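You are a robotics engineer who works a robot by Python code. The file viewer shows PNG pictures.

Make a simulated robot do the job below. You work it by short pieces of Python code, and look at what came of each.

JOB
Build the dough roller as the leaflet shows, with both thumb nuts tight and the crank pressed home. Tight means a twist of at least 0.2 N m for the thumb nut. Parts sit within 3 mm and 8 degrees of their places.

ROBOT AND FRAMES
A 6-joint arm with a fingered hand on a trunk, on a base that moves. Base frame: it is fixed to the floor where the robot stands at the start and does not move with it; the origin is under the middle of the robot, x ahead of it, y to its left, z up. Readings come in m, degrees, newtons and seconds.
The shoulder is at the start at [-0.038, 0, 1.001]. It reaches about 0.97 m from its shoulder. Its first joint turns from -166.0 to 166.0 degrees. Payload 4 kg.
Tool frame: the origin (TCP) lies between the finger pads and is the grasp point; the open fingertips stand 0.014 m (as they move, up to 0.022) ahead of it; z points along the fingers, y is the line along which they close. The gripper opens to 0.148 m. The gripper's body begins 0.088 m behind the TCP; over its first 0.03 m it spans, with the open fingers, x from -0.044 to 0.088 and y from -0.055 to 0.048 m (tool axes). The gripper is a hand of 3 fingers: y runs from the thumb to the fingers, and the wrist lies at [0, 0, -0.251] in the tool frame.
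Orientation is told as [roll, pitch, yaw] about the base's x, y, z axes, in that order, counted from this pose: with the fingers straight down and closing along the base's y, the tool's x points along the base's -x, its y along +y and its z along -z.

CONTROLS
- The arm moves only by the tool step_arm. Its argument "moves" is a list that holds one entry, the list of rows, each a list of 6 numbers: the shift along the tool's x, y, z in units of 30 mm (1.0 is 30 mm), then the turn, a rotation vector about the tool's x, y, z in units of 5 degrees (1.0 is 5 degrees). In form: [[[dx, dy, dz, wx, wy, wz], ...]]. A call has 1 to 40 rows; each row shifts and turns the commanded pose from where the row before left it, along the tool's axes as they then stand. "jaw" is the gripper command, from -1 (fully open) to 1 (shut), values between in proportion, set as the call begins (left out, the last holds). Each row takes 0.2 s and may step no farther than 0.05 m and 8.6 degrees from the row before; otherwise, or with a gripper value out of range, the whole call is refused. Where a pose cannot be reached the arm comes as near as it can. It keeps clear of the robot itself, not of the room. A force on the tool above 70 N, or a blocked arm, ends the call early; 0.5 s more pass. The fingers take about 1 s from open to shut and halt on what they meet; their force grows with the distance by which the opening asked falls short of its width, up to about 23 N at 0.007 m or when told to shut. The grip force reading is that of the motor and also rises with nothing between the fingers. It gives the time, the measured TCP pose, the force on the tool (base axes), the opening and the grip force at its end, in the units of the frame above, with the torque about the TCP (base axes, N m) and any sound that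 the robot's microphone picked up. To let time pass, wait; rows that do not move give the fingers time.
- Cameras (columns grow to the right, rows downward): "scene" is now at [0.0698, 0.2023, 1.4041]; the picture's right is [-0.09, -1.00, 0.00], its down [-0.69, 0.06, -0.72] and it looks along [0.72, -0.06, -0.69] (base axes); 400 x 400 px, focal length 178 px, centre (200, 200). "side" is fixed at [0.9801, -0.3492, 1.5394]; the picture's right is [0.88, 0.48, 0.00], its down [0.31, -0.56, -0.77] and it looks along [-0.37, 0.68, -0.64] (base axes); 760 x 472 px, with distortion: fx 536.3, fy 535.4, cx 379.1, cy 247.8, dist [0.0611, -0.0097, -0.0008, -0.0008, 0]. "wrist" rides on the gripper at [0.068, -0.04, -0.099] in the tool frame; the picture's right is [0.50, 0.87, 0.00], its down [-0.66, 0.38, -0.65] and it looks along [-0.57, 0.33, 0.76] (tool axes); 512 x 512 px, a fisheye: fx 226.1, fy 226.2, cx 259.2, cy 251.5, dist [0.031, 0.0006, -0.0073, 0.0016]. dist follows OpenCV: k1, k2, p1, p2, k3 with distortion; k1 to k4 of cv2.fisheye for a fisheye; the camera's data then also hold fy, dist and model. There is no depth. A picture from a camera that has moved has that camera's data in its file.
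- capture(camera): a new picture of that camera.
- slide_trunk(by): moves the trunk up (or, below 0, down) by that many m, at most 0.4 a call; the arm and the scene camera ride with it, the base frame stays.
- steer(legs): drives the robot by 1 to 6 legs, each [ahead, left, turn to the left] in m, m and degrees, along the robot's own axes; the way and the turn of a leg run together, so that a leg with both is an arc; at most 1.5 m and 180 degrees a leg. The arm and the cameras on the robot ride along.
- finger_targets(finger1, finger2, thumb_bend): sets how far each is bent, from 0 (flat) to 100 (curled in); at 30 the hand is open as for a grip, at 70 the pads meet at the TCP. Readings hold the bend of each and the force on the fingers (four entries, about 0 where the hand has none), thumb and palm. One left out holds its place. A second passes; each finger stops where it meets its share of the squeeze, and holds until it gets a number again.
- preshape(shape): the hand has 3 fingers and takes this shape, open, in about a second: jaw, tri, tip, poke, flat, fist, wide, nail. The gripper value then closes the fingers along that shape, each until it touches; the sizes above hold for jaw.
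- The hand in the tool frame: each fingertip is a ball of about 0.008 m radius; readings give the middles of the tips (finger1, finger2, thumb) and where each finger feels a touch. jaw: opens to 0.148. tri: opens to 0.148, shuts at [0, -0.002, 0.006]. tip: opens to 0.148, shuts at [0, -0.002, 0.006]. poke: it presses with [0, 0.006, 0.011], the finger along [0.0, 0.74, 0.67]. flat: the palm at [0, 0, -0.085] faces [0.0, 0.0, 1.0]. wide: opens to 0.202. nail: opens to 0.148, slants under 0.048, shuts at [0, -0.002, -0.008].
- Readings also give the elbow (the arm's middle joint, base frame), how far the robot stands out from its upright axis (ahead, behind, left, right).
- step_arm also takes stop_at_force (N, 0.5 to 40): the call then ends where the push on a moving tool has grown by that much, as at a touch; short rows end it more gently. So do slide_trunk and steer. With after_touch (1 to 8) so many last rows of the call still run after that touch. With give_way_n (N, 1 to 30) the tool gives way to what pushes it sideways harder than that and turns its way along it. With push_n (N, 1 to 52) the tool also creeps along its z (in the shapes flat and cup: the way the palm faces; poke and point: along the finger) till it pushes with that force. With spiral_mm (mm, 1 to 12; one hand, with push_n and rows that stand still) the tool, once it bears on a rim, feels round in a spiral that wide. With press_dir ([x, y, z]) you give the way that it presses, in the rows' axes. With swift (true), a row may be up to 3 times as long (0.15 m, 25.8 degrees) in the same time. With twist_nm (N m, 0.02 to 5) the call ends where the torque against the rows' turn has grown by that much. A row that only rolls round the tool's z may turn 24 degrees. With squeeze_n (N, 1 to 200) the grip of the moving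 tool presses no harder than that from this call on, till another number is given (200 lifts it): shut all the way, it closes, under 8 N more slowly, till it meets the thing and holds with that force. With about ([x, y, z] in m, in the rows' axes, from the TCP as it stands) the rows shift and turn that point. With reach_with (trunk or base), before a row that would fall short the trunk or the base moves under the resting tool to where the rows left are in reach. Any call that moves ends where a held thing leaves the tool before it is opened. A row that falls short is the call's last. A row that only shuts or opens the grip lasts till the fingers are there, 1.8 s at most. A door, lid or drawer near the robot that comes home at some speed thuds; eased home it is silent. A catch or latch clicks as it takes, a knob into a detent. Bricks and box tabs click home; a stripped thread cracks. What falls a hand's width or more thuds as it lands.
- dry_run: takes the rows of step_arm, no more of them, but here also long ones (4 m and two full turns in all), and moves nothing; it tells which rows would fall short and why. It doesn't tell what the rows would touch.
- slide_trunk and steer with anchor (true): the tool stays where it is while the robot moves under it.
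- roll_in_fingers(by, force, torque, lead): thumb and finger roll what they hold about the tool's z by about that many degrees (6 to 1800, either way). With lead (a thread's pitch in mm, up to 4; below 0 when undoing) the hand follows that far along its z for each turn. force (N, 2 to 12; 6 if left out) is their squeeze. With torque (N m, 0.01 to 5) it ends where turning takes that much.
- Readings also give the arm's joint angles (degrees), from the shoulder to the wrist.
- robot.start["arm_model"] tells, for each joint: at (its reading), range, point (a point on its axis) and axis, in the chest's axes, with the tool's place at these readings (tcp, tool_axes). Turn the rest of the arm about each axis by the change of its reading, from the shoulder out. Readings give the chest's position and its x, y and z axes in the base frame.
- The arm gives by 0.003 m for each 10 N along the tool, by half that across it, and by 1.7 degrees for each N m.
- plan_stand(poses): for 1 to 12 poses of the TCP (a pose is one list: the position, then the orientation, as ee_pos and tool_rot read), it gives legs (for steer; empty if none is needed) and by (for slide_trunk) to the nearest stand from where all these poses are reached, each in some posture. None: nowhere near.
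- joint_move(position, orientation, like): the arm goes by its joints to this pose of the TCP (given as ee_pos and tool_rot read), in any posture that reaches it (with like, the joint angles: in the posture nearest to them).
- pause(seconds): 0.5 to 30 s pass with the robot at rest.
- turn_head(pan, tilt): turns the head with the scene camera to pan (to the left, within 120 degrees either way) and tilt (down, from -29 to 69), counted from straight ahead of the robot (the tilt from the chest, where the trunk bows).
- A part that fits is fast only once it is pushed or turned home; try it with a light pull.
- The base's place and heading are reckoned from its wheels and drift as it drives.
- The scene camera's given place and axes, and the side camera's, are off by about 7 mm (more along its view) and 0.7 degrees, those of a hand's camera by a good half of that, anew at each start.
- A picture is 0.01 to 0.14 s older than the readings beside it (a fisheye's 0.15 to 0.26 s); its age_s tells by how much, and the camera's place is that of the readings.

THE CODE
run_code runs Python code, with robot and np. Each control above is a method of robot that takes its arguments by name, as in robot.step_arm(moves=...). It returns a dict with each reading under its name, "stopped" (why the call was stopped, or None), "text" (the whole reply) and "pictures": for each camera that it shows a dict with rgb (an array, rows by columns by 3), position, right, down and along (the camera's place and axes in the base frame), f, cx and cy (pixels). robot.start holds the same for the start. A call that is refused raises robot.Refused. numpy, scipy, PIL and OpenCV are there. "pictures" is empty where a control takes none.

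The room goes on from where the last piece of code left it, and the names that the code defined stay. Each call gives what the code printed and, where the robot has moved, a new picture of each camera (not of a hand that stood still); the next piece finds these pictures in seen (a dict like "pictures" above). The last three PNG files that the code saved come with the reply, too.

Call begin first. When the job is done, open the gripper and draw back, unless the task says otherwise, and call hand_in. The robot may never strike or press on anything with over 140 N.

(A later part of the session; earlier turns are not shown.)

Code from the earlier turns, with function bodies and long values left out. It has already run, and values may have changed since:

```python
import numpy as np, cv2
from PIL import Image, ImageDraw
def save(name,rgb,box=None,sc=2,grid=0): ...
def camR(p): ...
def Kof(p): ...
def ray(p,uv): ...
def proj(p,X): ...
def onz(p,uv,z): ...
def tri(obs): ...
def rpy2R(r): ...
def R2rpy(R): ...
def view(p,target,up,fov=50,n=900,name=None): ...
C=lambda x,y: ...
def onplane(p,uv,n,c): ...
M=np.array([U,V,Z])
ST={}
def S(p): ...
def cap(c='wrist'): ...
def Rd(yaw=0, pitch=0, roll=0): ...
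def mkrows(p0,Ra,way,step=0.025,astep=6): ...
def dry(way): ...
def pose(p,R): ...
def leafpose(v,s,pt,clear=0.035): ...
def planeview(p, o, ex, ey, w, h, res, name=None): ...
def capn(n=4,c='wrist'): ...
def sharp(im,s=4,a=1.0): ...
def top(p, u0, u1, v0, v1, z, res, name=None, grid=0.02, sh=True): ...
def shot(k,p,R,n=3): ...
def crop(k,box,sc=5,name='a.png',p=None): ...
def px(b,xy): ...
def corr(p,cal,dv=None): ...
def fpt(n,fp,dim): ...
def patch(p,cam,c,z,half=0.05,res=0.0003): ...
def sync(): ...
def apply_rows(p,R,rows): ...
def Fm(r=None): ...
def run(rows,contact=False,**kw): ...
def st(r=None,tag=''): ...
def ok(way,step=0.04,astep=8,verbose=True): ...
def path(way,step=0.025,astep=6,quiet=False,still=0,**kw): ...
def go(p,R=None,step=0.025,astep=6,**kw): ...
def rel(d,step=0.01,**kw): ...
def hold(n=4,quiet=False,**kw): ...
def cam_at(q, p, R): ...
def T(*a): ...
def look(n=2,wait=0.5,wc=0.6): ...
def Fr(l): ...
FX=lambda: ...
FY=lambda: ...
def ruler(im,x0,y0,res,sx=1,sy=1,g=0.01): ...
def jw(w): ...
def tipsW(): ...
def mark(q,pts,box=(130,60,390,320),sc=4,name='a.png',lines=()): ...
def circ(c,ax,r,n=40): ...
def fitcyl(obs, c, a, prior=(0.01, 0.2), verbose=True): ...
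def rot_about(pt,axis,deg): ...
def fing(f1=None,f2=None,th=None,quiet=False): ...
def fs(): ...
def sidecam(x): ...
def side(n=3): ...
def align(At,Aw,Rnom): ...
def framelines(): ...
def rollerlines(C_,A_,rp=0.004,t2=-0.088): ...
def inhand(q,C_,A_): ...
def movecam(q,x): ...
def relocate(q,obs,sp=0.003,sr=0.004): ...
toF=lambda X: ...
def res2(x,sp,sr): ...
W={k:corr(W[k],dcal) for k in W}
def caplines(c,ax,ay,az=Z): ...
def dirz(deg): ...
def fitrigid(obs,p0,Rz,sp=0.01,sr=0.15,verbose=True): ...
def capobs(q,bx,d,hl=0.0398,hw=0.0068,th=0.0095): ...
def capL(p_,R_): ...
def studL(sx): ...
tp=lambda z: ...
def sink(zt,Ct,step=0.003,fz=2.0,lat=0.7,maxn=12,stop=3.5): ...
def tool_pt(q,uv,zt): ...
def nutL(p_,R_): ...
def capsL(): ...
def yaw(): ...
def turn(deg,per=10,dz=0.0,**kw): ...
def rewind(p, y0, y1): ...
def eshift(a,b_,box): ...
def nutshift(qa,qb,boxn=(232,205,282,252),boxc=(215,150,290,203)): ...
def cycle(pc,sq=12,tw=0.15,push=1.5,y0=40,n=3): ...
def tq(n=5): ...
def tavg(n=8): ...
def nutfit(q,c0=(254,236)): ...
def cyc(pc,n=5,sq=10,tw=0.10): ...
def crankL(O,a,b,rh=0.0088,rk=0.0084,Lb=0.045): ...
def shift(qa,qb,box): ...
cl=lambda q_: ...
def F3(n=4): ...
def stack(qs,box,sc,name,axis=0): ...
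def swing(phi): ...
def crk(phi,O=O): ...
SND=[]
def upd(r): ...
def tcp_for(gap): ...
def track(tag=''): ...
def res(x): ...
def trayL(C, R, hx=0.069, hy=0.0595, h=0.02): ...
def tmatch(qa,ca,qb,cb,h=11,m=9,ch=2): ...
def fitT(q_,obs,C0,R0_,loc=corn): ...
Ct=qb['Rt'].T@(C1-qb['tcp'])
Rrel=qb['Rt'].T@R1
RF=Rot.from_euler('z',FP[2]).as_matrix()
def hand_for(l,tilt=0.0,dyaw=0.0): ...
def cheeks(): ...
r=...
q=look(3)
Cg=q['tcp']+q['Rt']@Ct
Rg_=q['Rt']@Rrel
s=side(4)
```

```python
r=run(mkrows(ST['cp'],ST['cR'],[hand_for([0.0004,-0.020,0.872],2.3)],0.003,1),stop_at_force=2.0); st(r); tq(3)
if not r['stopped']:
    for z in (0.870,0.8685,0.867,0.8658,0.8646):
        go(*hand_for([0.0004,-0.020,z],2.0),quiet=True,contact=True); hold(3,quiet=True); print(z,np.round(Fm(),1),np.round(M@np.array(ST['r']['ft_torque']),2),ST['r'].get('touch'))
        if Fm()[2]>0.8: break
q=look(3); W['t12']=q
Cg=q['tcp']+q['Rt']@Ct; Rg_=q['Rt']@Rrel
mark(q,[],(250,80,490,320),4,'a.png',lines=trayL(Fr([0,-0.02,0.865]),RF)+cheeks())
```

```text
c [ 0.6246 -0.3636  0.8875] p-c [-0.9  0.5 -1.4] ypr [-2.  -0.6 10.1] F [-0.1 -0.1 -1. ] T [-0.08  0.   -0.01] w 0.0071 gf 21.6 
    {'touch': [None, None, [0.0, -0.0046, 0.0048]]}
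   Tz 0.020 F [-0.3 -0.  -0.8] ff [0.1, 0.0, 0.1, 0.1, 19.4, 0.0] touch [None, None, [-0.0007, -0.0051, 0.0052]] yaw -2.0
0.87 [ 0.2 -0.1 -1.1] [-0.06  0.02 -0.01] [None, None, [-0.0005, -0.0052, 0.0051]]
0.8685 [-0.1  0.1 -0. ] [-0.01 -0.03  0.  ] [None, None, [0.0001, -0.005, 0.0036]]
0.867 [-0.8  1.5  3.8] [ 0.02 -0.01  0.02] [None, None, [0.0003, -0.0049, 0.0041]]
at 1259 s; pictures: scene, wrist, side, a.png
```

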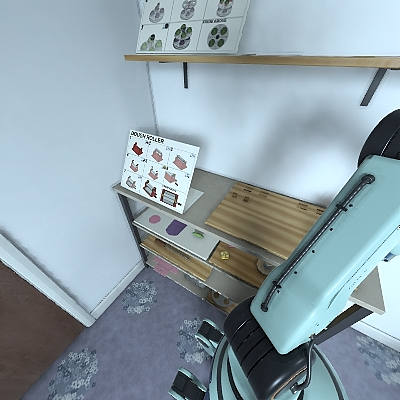

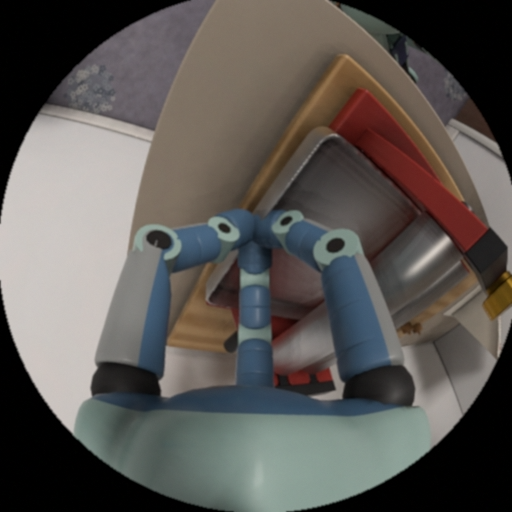

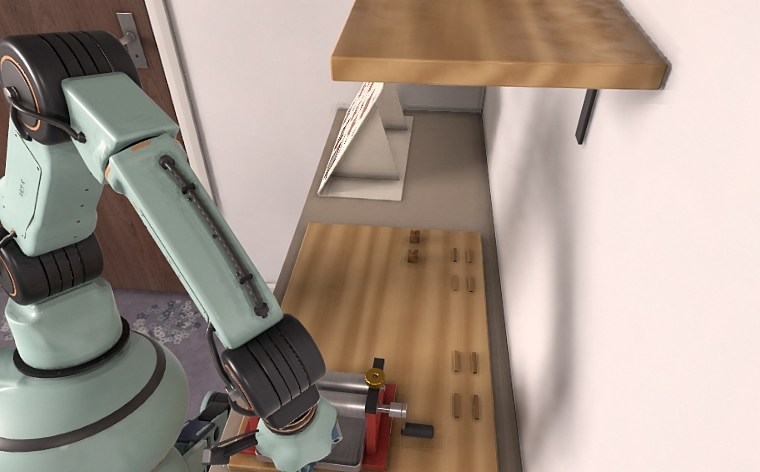

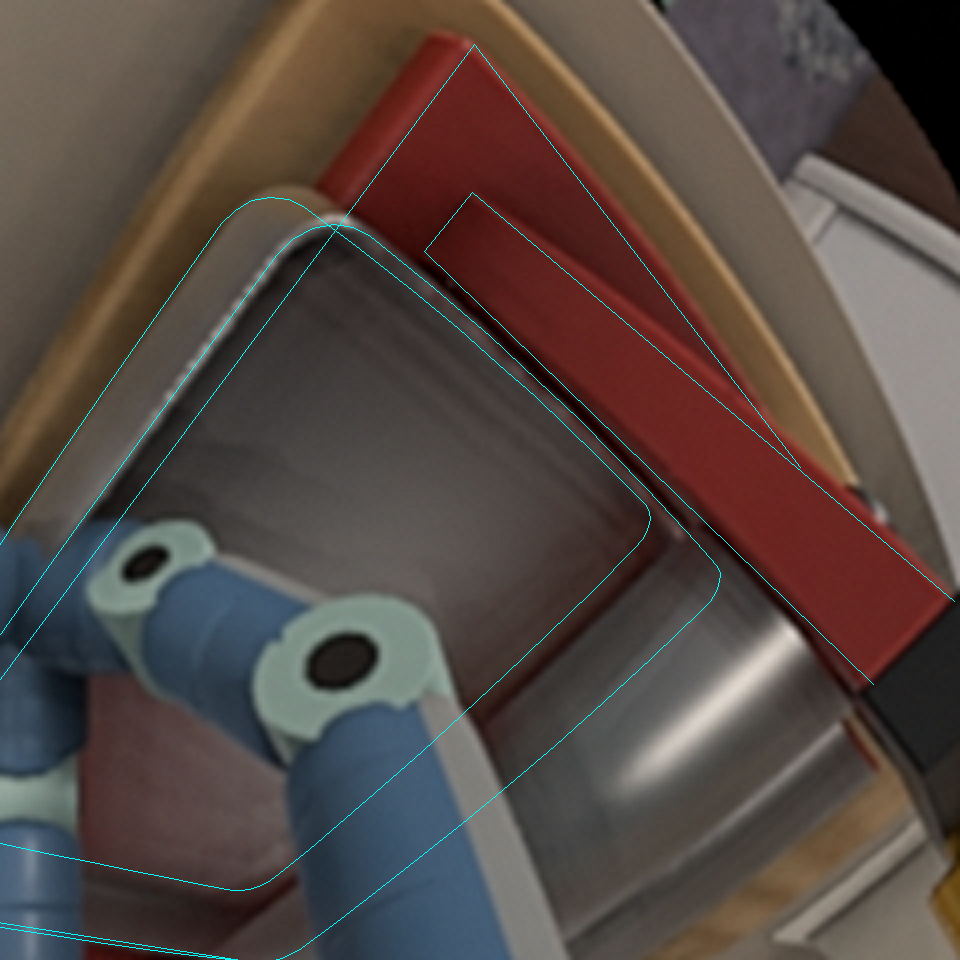

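```python
rel([0,0,0.0012],contact=True,quiet=True)
hold(6,jaw=jw(0.020),quiet=True); fs()
pa=ST['cp'].copy()
Rpush=RF@Rd(0,0,26)
def gox(p,R,**kw):
    r=go(p,R,**kw)
    if r['stopped'] and 'left the tool' in r['stopped']: r=go(p,R,**kw)
    return r
gox(pa+[0,0,0.005]-FY()*0.002,None,contact=True,quiet=True)
pb=Fr([0.0,toF(pa)[1]-0.004,0.892]); print(toF(pa))
gox(pb,Rpush,contact=True,astep=3); tq(2); print('tips',[np.round(toF(t),4) for t in tipsW()])
for k in range(1,20):
    go(pb+FY()*0.002*k,Rpush,contact=True,quiet=True); hold(2,quiet=True); F=Fm(); print(k,np.round(toF(tipsW()[2]),4),np.round(F,1),ST['r'].get('touch'))
    if F[1]<-2.0 or np.linalg.norm(F)>3: break
q=look(3); W['t13']=q
mark(q,[],(250,60,490,320),4,'a.png',lines=trayL(Fr([0,-0.002,0.865]),RF)+cheeks())
```

```text
bend [64.0, 63.0, 65.0] ff [4.3, 2.8, 0.1, 0.0, 0.1, 0.0] tips [[16.9, 10.0, 6.8], [-17.3, 10.2, 7.4], [-0.7, -18.4, 6.1]] F [-0.  -0.2  4.1]
[-0.0002 -0.0765  0.8842]
 c [ 0.6248 -0.3676  0.892 ] p-c [-0.6  1.1 -0.8] ypr [-2.3 -1.3 25.6] F [-0.1  0.7  0. ] T [ 0.03  0.01 -0.01] w 0.0186 gf 0.0 
   Tz 0.030 F [-0.1  0.1 -0.4] ff [0.0, 0.0, 0.0, 0.0, 0.0, 0.0] touch None yaw -2.3
tips [array([-0.0164, -0.069 ,  0.8894]), array([ 0.0165, -0.0694,  0.8903]), array([ 0.0007, -0.0944,  0.8785])]
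1 [ 0.0007 -0.0924  0.8785] [0.  0.  0.1] None
2 [ 0.0007 -0.0904  0.8785] [-0.5  0.2 -0.2] None
3 [ 0.0007 -0.0884  0.8785] [ 0.1 -0.2  0.3] None
4 [ 0.0007 -0.0864  0.8785] [-0.  -0.2 -0.2] [None, None, [0.0004, -0.0111, 0.0092]]
5 [ 0.0007 -0.0844  0.8785] [-0.1 -0.3 -0.1] None
6 [ 0.0007 -0.0824  0.8785] [ 0.3 -0.1  0. ] None
7 [ 0.0007 -0.0804  0.8785] [-0.1  0.2  0.1] None
8 [ 0.0007 -0.0784  0.8785] [ 0.1 -0.4  0.2] None
9 [ 0.0007 -0.0764  0.8785] [-0.2 -0.2 -0.4] None
10 [ 0.0007 -0.0744  0.8785] [-0.  -0.1 -0.1] None
11 [-0.0001 -0.0719  0.8799] [-0.  -0.2  0.2] None
12 [ 0.0002 -0.07    0.8784] [-0.3 -1.3  0.2] [None, None, [-0.0004, -0.0123, 0.0097]]
13 [-0.     -0.0684  0.8785] [-0.1 -3.6  1. ] [None, None, [0.0003, -0.0126, 0.0101]]
at 1279 s; pictures: scene, wrist, side, a.png
```

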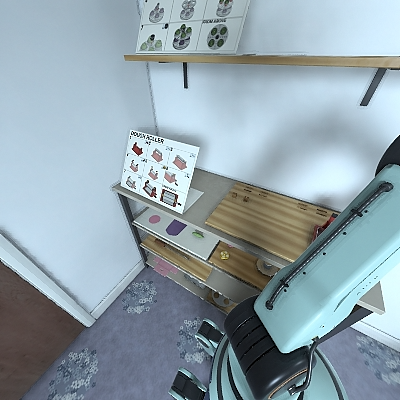

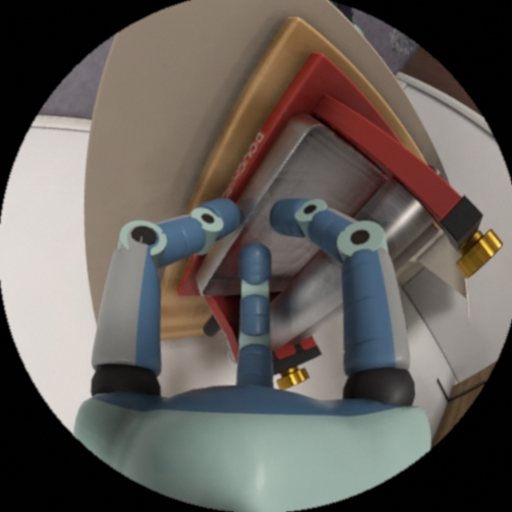

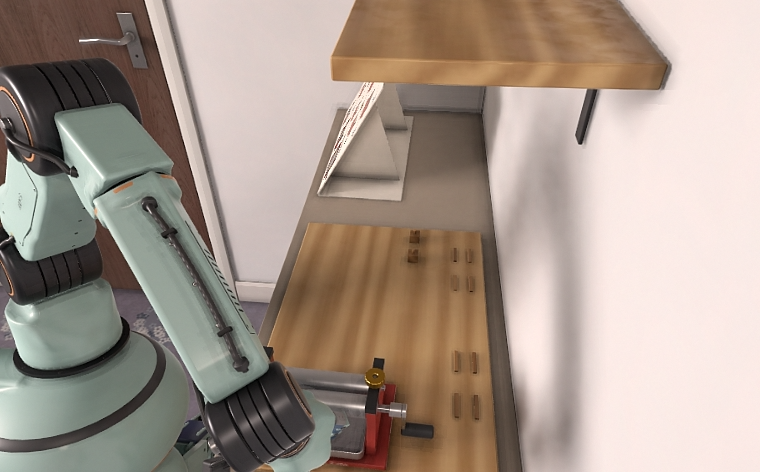

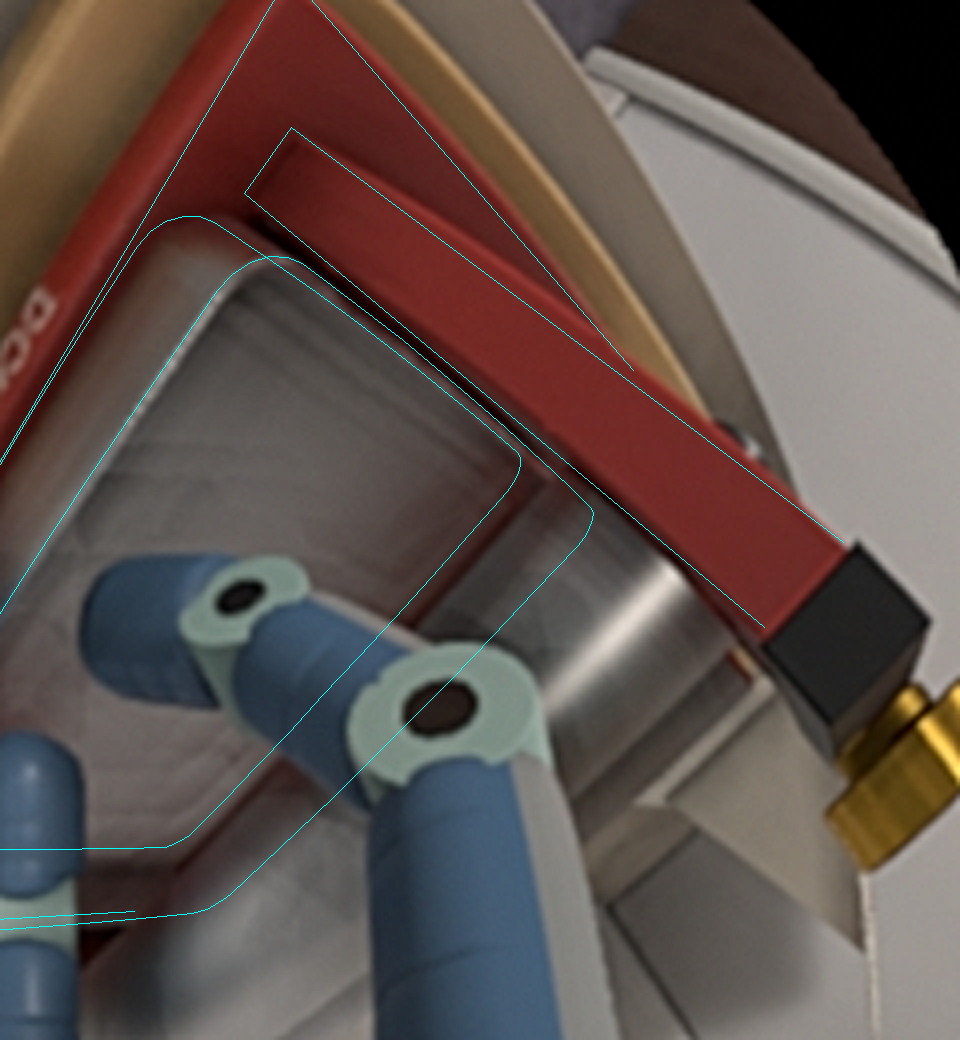

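```python
p=ST['cp'].copy()
gox(p-FY()*0.005,Rpush,contact=True,quiet=True)
gox(p-FY()*0.012+[0,0,0.016],Rpush,contact=True,quiet=True,step=0.006); tq(2)
gox(p-FY()*0.05+[0,0,0.06],Rpush,contact=True,quiet=True,step=0.012); tq(2)
hold(5,jaw=-1,quiet=True)
path([(Fr([0,-0.09,1.01]),RF@Rd(0,0,10)),(Fr([0,-0.04,1.01]),RF@Rd(60))])
q=look(3); W['z1']=q
def topF(q_,z,name,lines=(),res=0.00025,x0=-0.115,x1=0.175,y0=-0.085,y1=0.085):
    im=sharp(planeview(q_,Fr([x0,y1,z]),FX(),-FY(),x1-x0,y1-y0,res),3,0.8); I=Image.fromarray(im); d=ImageDraw.Draw(I)
    for L in lines:
        d.line([((toF(P)[0]-x0)/res,(y1-toF(P)[1])/res) for P in L],fill=(0,255,255))
    I.save(name)
topF(q,0.885,'a.png',lines=trayL(Fr([0,-0.002,0.865]),RF)[:1])
path([(Fr([0,0.0,1.015]),RF@Rd(-30)),(Fr([0,0.04,1.015]),RF@Rd(-120))])
q=look(3); W['z2']=q
topF(q,0.885,'b.png',lines=trayL(Fr([0,-0.002,0.865]),RF)[:1])
s=side(4); W['z2s']=s; mark(s,[],(230,335,450,472),5,'c.png',lines=trayL(Fr([0,-0.002,0.865]),RF)[:1]+cheeks())
```

```text
Tz 0.030 F [-0.1 -0.4 -0.1] ff [0.0, 0.0, 0.1, 0.0, 0.1, 0.0] touch None yaw -2.3
   Tz -0.010 F [ 0.1 -0.3 -0.4] ff [0.0, 0.0, 0.0, 0.1, 0.0, 0.0] touch None yaw -2.3
would fall short: row 10 (row 10: joint 6 at its end (1 is at the shoulder); short by 0.005 m and 7.0 degrees; no clear posture reaches the last pose from here; it does with the base 0.1 m ahead and 0.0 to the left; it does with the tool turned by [-12.0, -9.0, 0.0] degrees about the base axes; with reach_with the robot looks for a place from which the rows are in reach)
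Traceback (most recent call last):
  File "code150", line 6, in <module>
    path([(Fr([0,-0.09,1.01]),RF@Rd(0,0,10)),(Fr([0,-0.04,1.01]),RF@Rd(60))])
    ~~~~^^^^^^^^^^^^^^^^^^^^^^^^^^^^^^^^^^^^^^^^^^^^^^^^^^^^^^^^^^^^^^^^^^^^^
RuntimeError: not in reach
at 1285 s; pictures: scene, wrist, side
```

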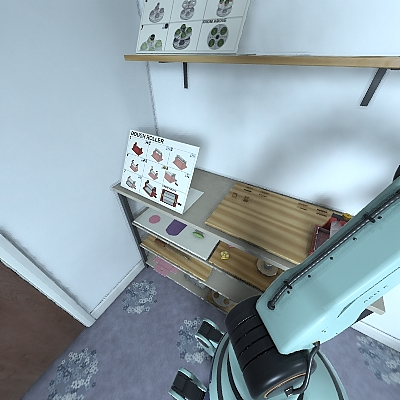

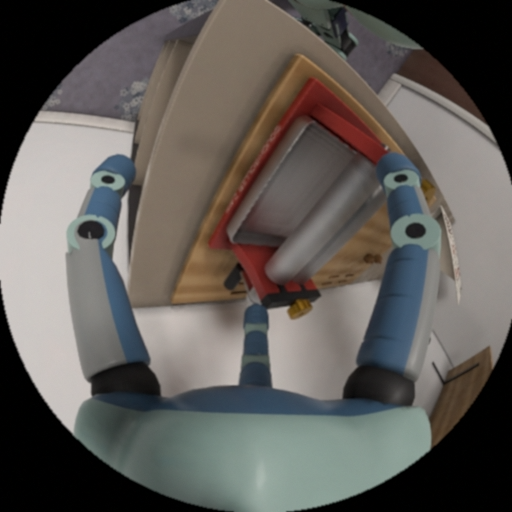

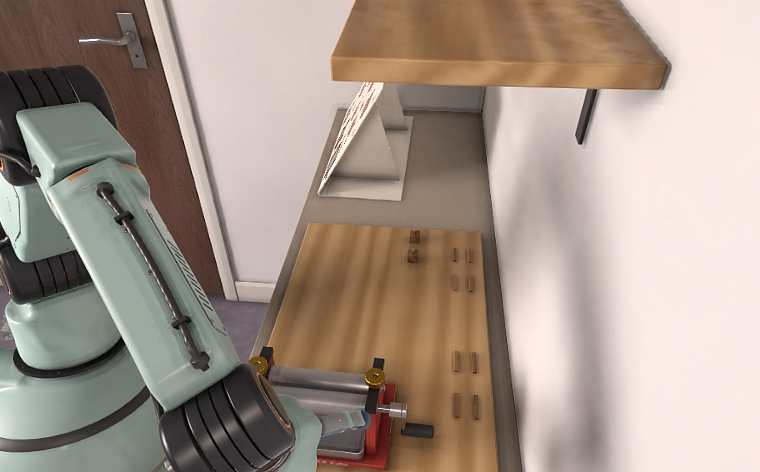

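```python
path([(Fr([0,-0.11,1.01]),RF@Rd(0,0,10)),(Fr([0,-0.03,1.01]),RF@Rd(42))])
q=look(3); W['z1']=q
def topF(q_,z,name,lines=(),res=0.00025,x0=-0.115,x1=0.175,y0=-0.085,y1=0.085):
    im=sharp(planeview(q_,Fr([x0,y1,z]),FX(),-FY(),x1-x0,y1-y0,res),3,0.8); I=Image.fromarray(im); d=ImageDraw.Draw(I)
    for L in lines:
        d.line([((toF(P)[0]-x0)/res,(y1-toF(P)[1])/res) for P in L],fill=(0,255,255))
    I.save(name)
topF(q,0.885,'a.png',lines=trayL(Fr([0,-0.002,0.865]),RF)[:1])
path([(Fr([0,0.0,1.015]),RF@Rd(-30)),(Fr([0,0.03,1.015]),RF@Rd(-120))])
q=look(3); W['z2']=q
topF(q,0.885,'b.png',lines=trayL(Fr([0,-0.002,0.865]),RF)[:1])
s=side(4); W['z2s']=s; mark(s,[],(230,335,450,472),5,'c.png',lines=trayL(Fr([0,-0.002,0.865]),RF)[:1]+cheeks())
```

```text
c [ 0.6269 -0.3172  1.0097] p-c [-1.4 -0.1 -2. ] ypr [39.5 -0.   0.1] F [ 0.  -0.4 -0.8] T [-0.01  0.01  0.  ] w 0.1471 gf 0.0 
 c [ 0.6298 -0.2571  1.0147] p-c [-0.6  0.7 -1.9] ypr [-122.8   -0.1    0. ] F [ 0.2 -0.4  0.2] T [ 0.01 -0.02  0.02] w 0.1471 gf 0.0
at 1295 s; pictures: scene, wrist, side, a.png, b.png, c.png
```

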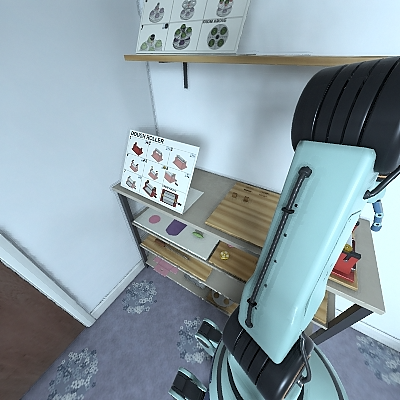

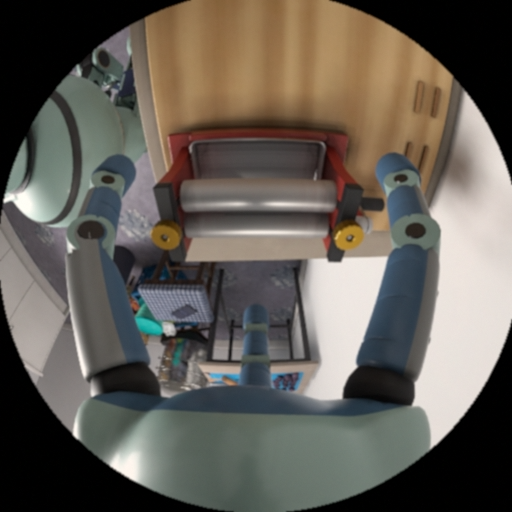

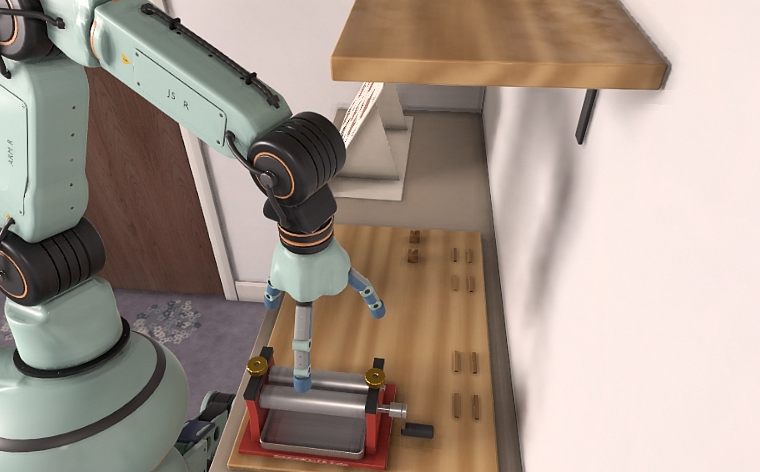

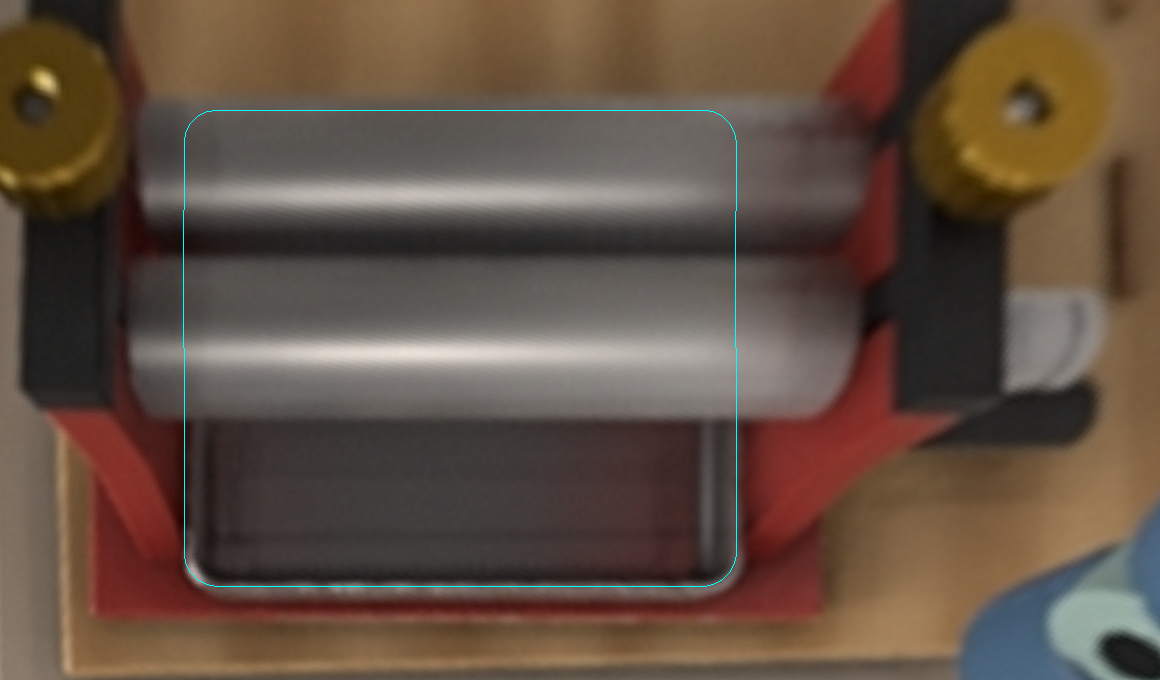

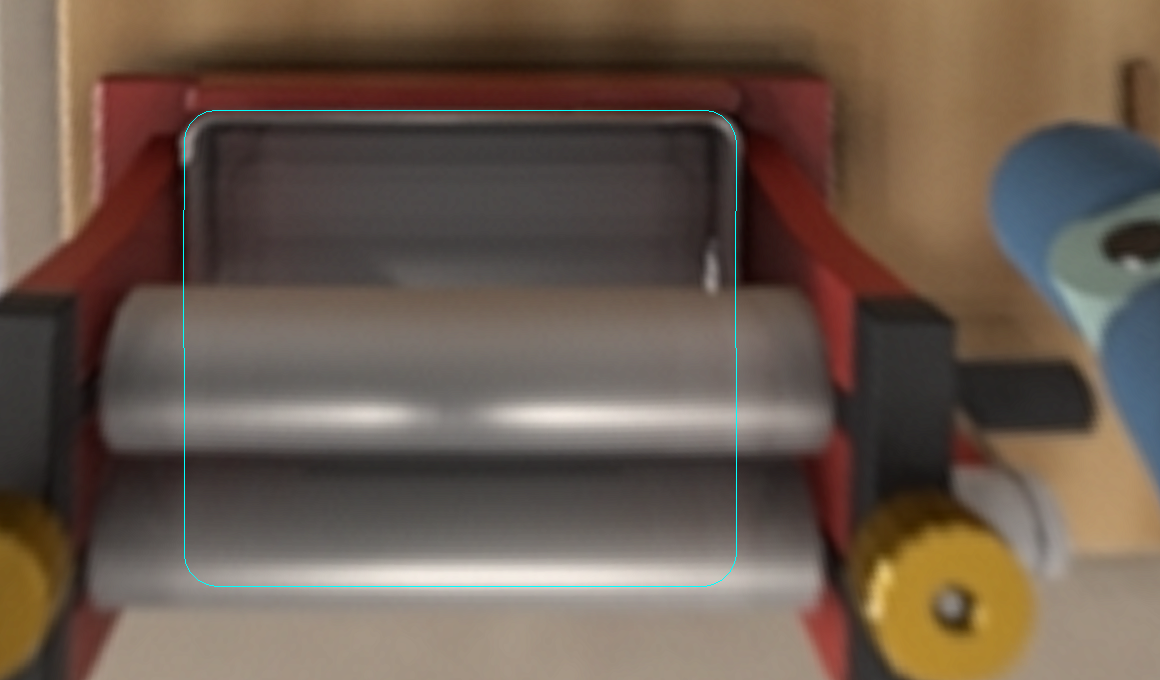

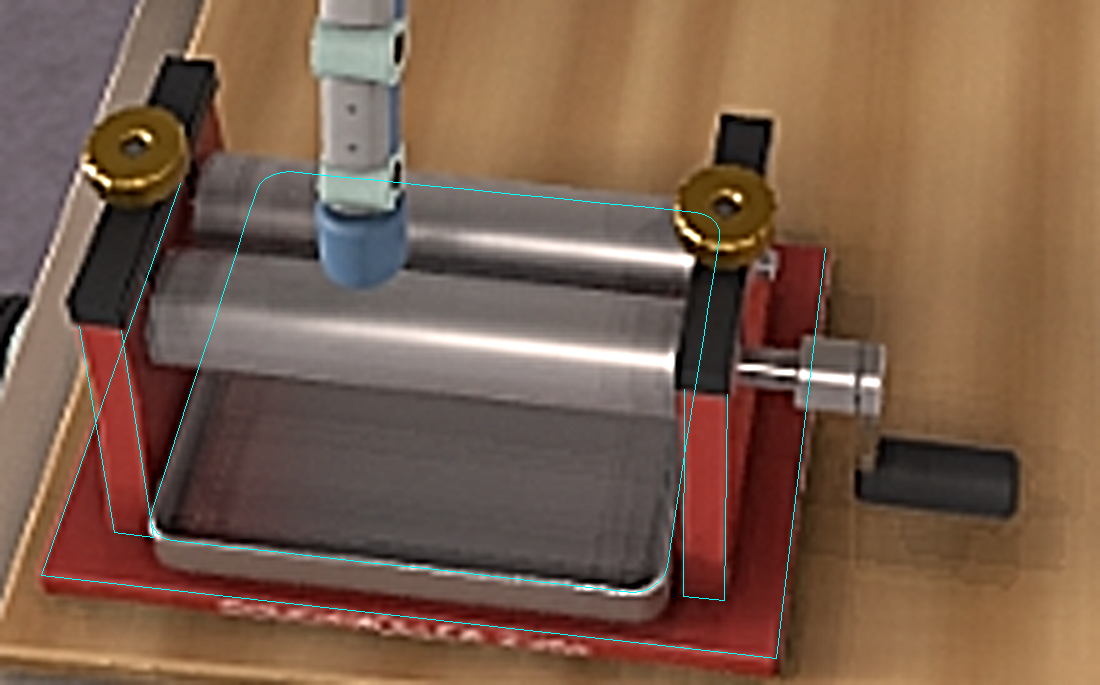

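```python
def capsL2(): return capL(Fr([-0.078,0,0.955]),RF@Rd(-90))[:1]+capL(Fr([0.078,0,0.955]),RF@Rd(-90))[:1]
def rollL():
    L=[]
    for y in (-0.0165,0.0155):
        for x in (-0.07,0.07): L.append(circ(Fr([x,y,0.9242]),FX(),0.015))
    return L
crN=crankL(Fr([0.0992,-0.0168,0.9240]),-FX(),np.array([0,0,-1.]))
path([(Fr([0.06,0.0,1.015]),RF@Rd(-170)),(Fr([0.09,-0.01,1.01]),RF@Rd(-210))])
q=look(3); W['z3']=q
mark(q,[],(170,110,340,370),4,'a.png',lines=capsL2()+crN)
path([(Fr([0.04,0.0,1.015]),RF@Rd(-120)),(Fr([0.0,0.0,1.015]),RF@Rd(-30))])
q=look(3); W['z4']=q
mark(q,[],(150,50,360,330),4,'b.png',lines=capsL2()+rollL())
path([(np.array([0.60,-0.08,1.03]),Rd(-30)),(np.array([0.52,0.0,1.06]),Rd(-30))])
s=side(5); W['z5s']=s; mark(s,[],(230,335,450,472),5,'c.png',lines=capsL2()+crN+rollL())
print(np.round(shift(W['p1s'],s,(262,386,280,412)),2), SND)
```

```text
c [ 0.7178 -0.3013  1.01  ] p-c [-1.1  0.3 -0.2] ypr [147.4   0.1  -0. ] F [-0.7  0.1  0.5] T [ 0.01 -0.02  0.01] w 0.1471 gf 0.0 
 c [ 0.6283 -0.287   1.0149] p-c [-1.1  0.9 -0.8] ypr [-32.4  -0.1  -0.1] F [ 1.   0.5 -0.1] T [-0.01  0.   -0.03] w 0.1471 gf 0.1 
 c [0.5197 0.0004 1.06  ] p-c [-2.   2.2  0.2] ypr [-30.   -0.1   0.2] F [0.4 0.6 0.9] T [-0.01  0.03  0.  ] w 0.1471 gf 0.0 
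[ 1.1  -0.39] []
at 1309 s; pictures: scene, wrist, side, a.png, b.png, c.png
```

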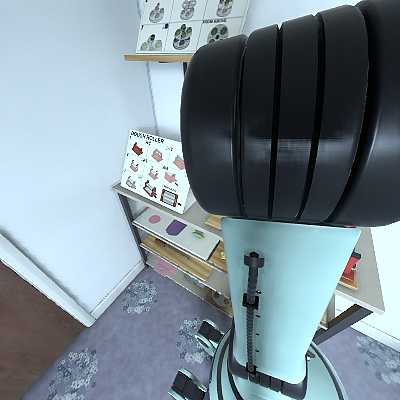

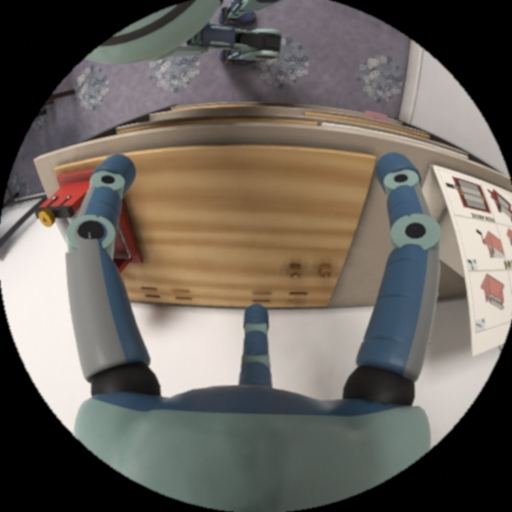

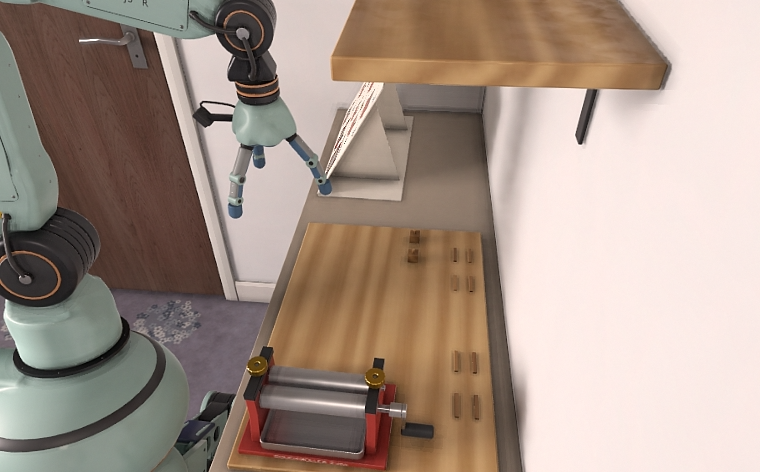

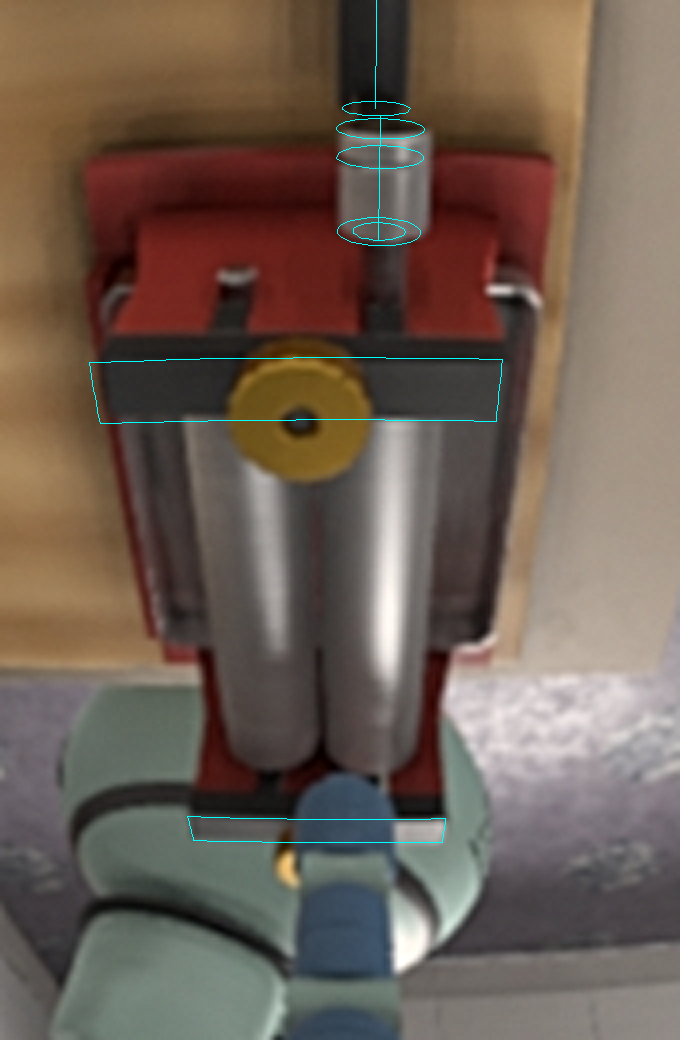

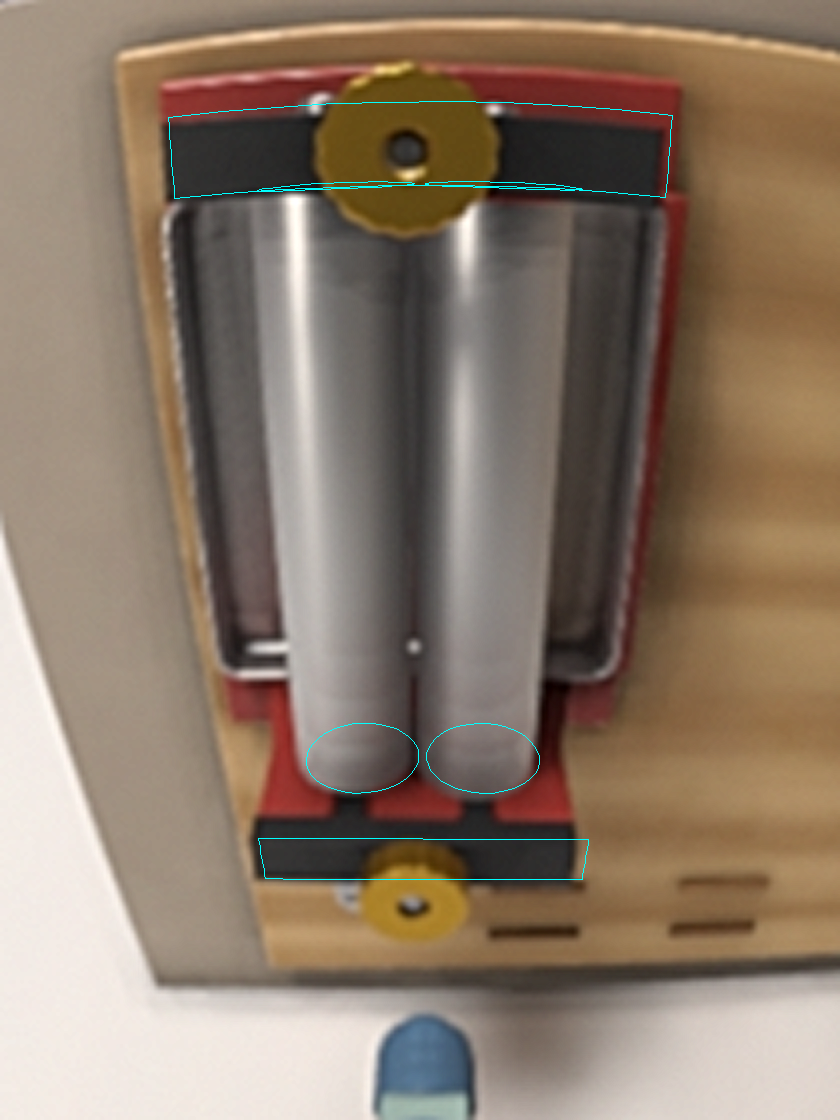

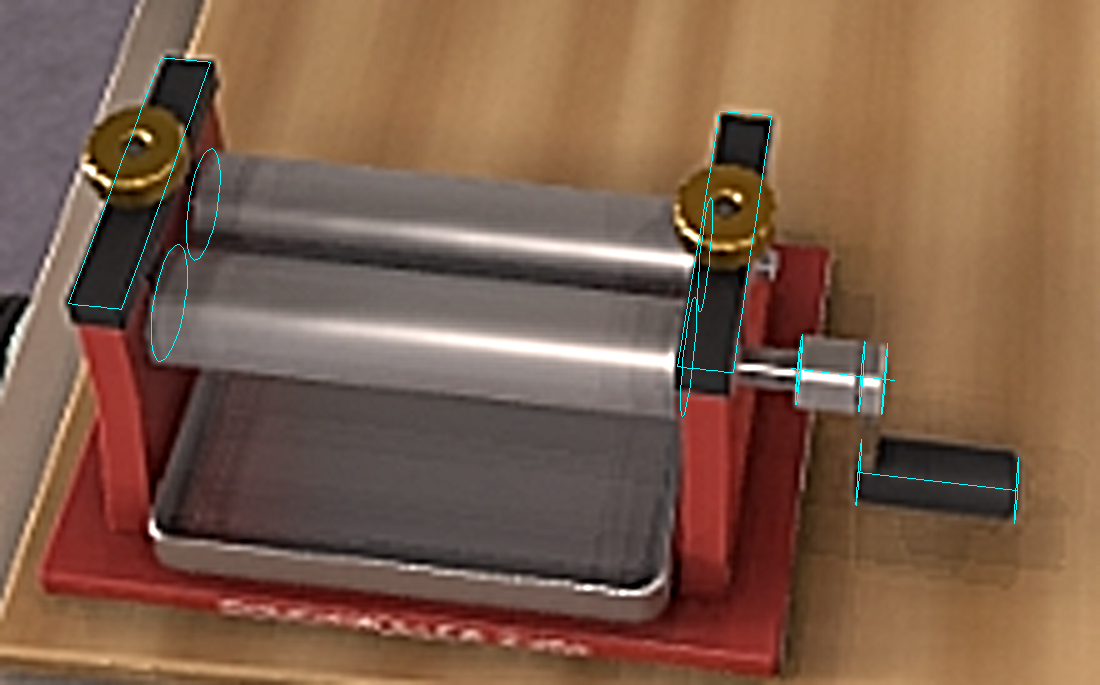

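Request:
hand_in()

```text
Handed in.
```

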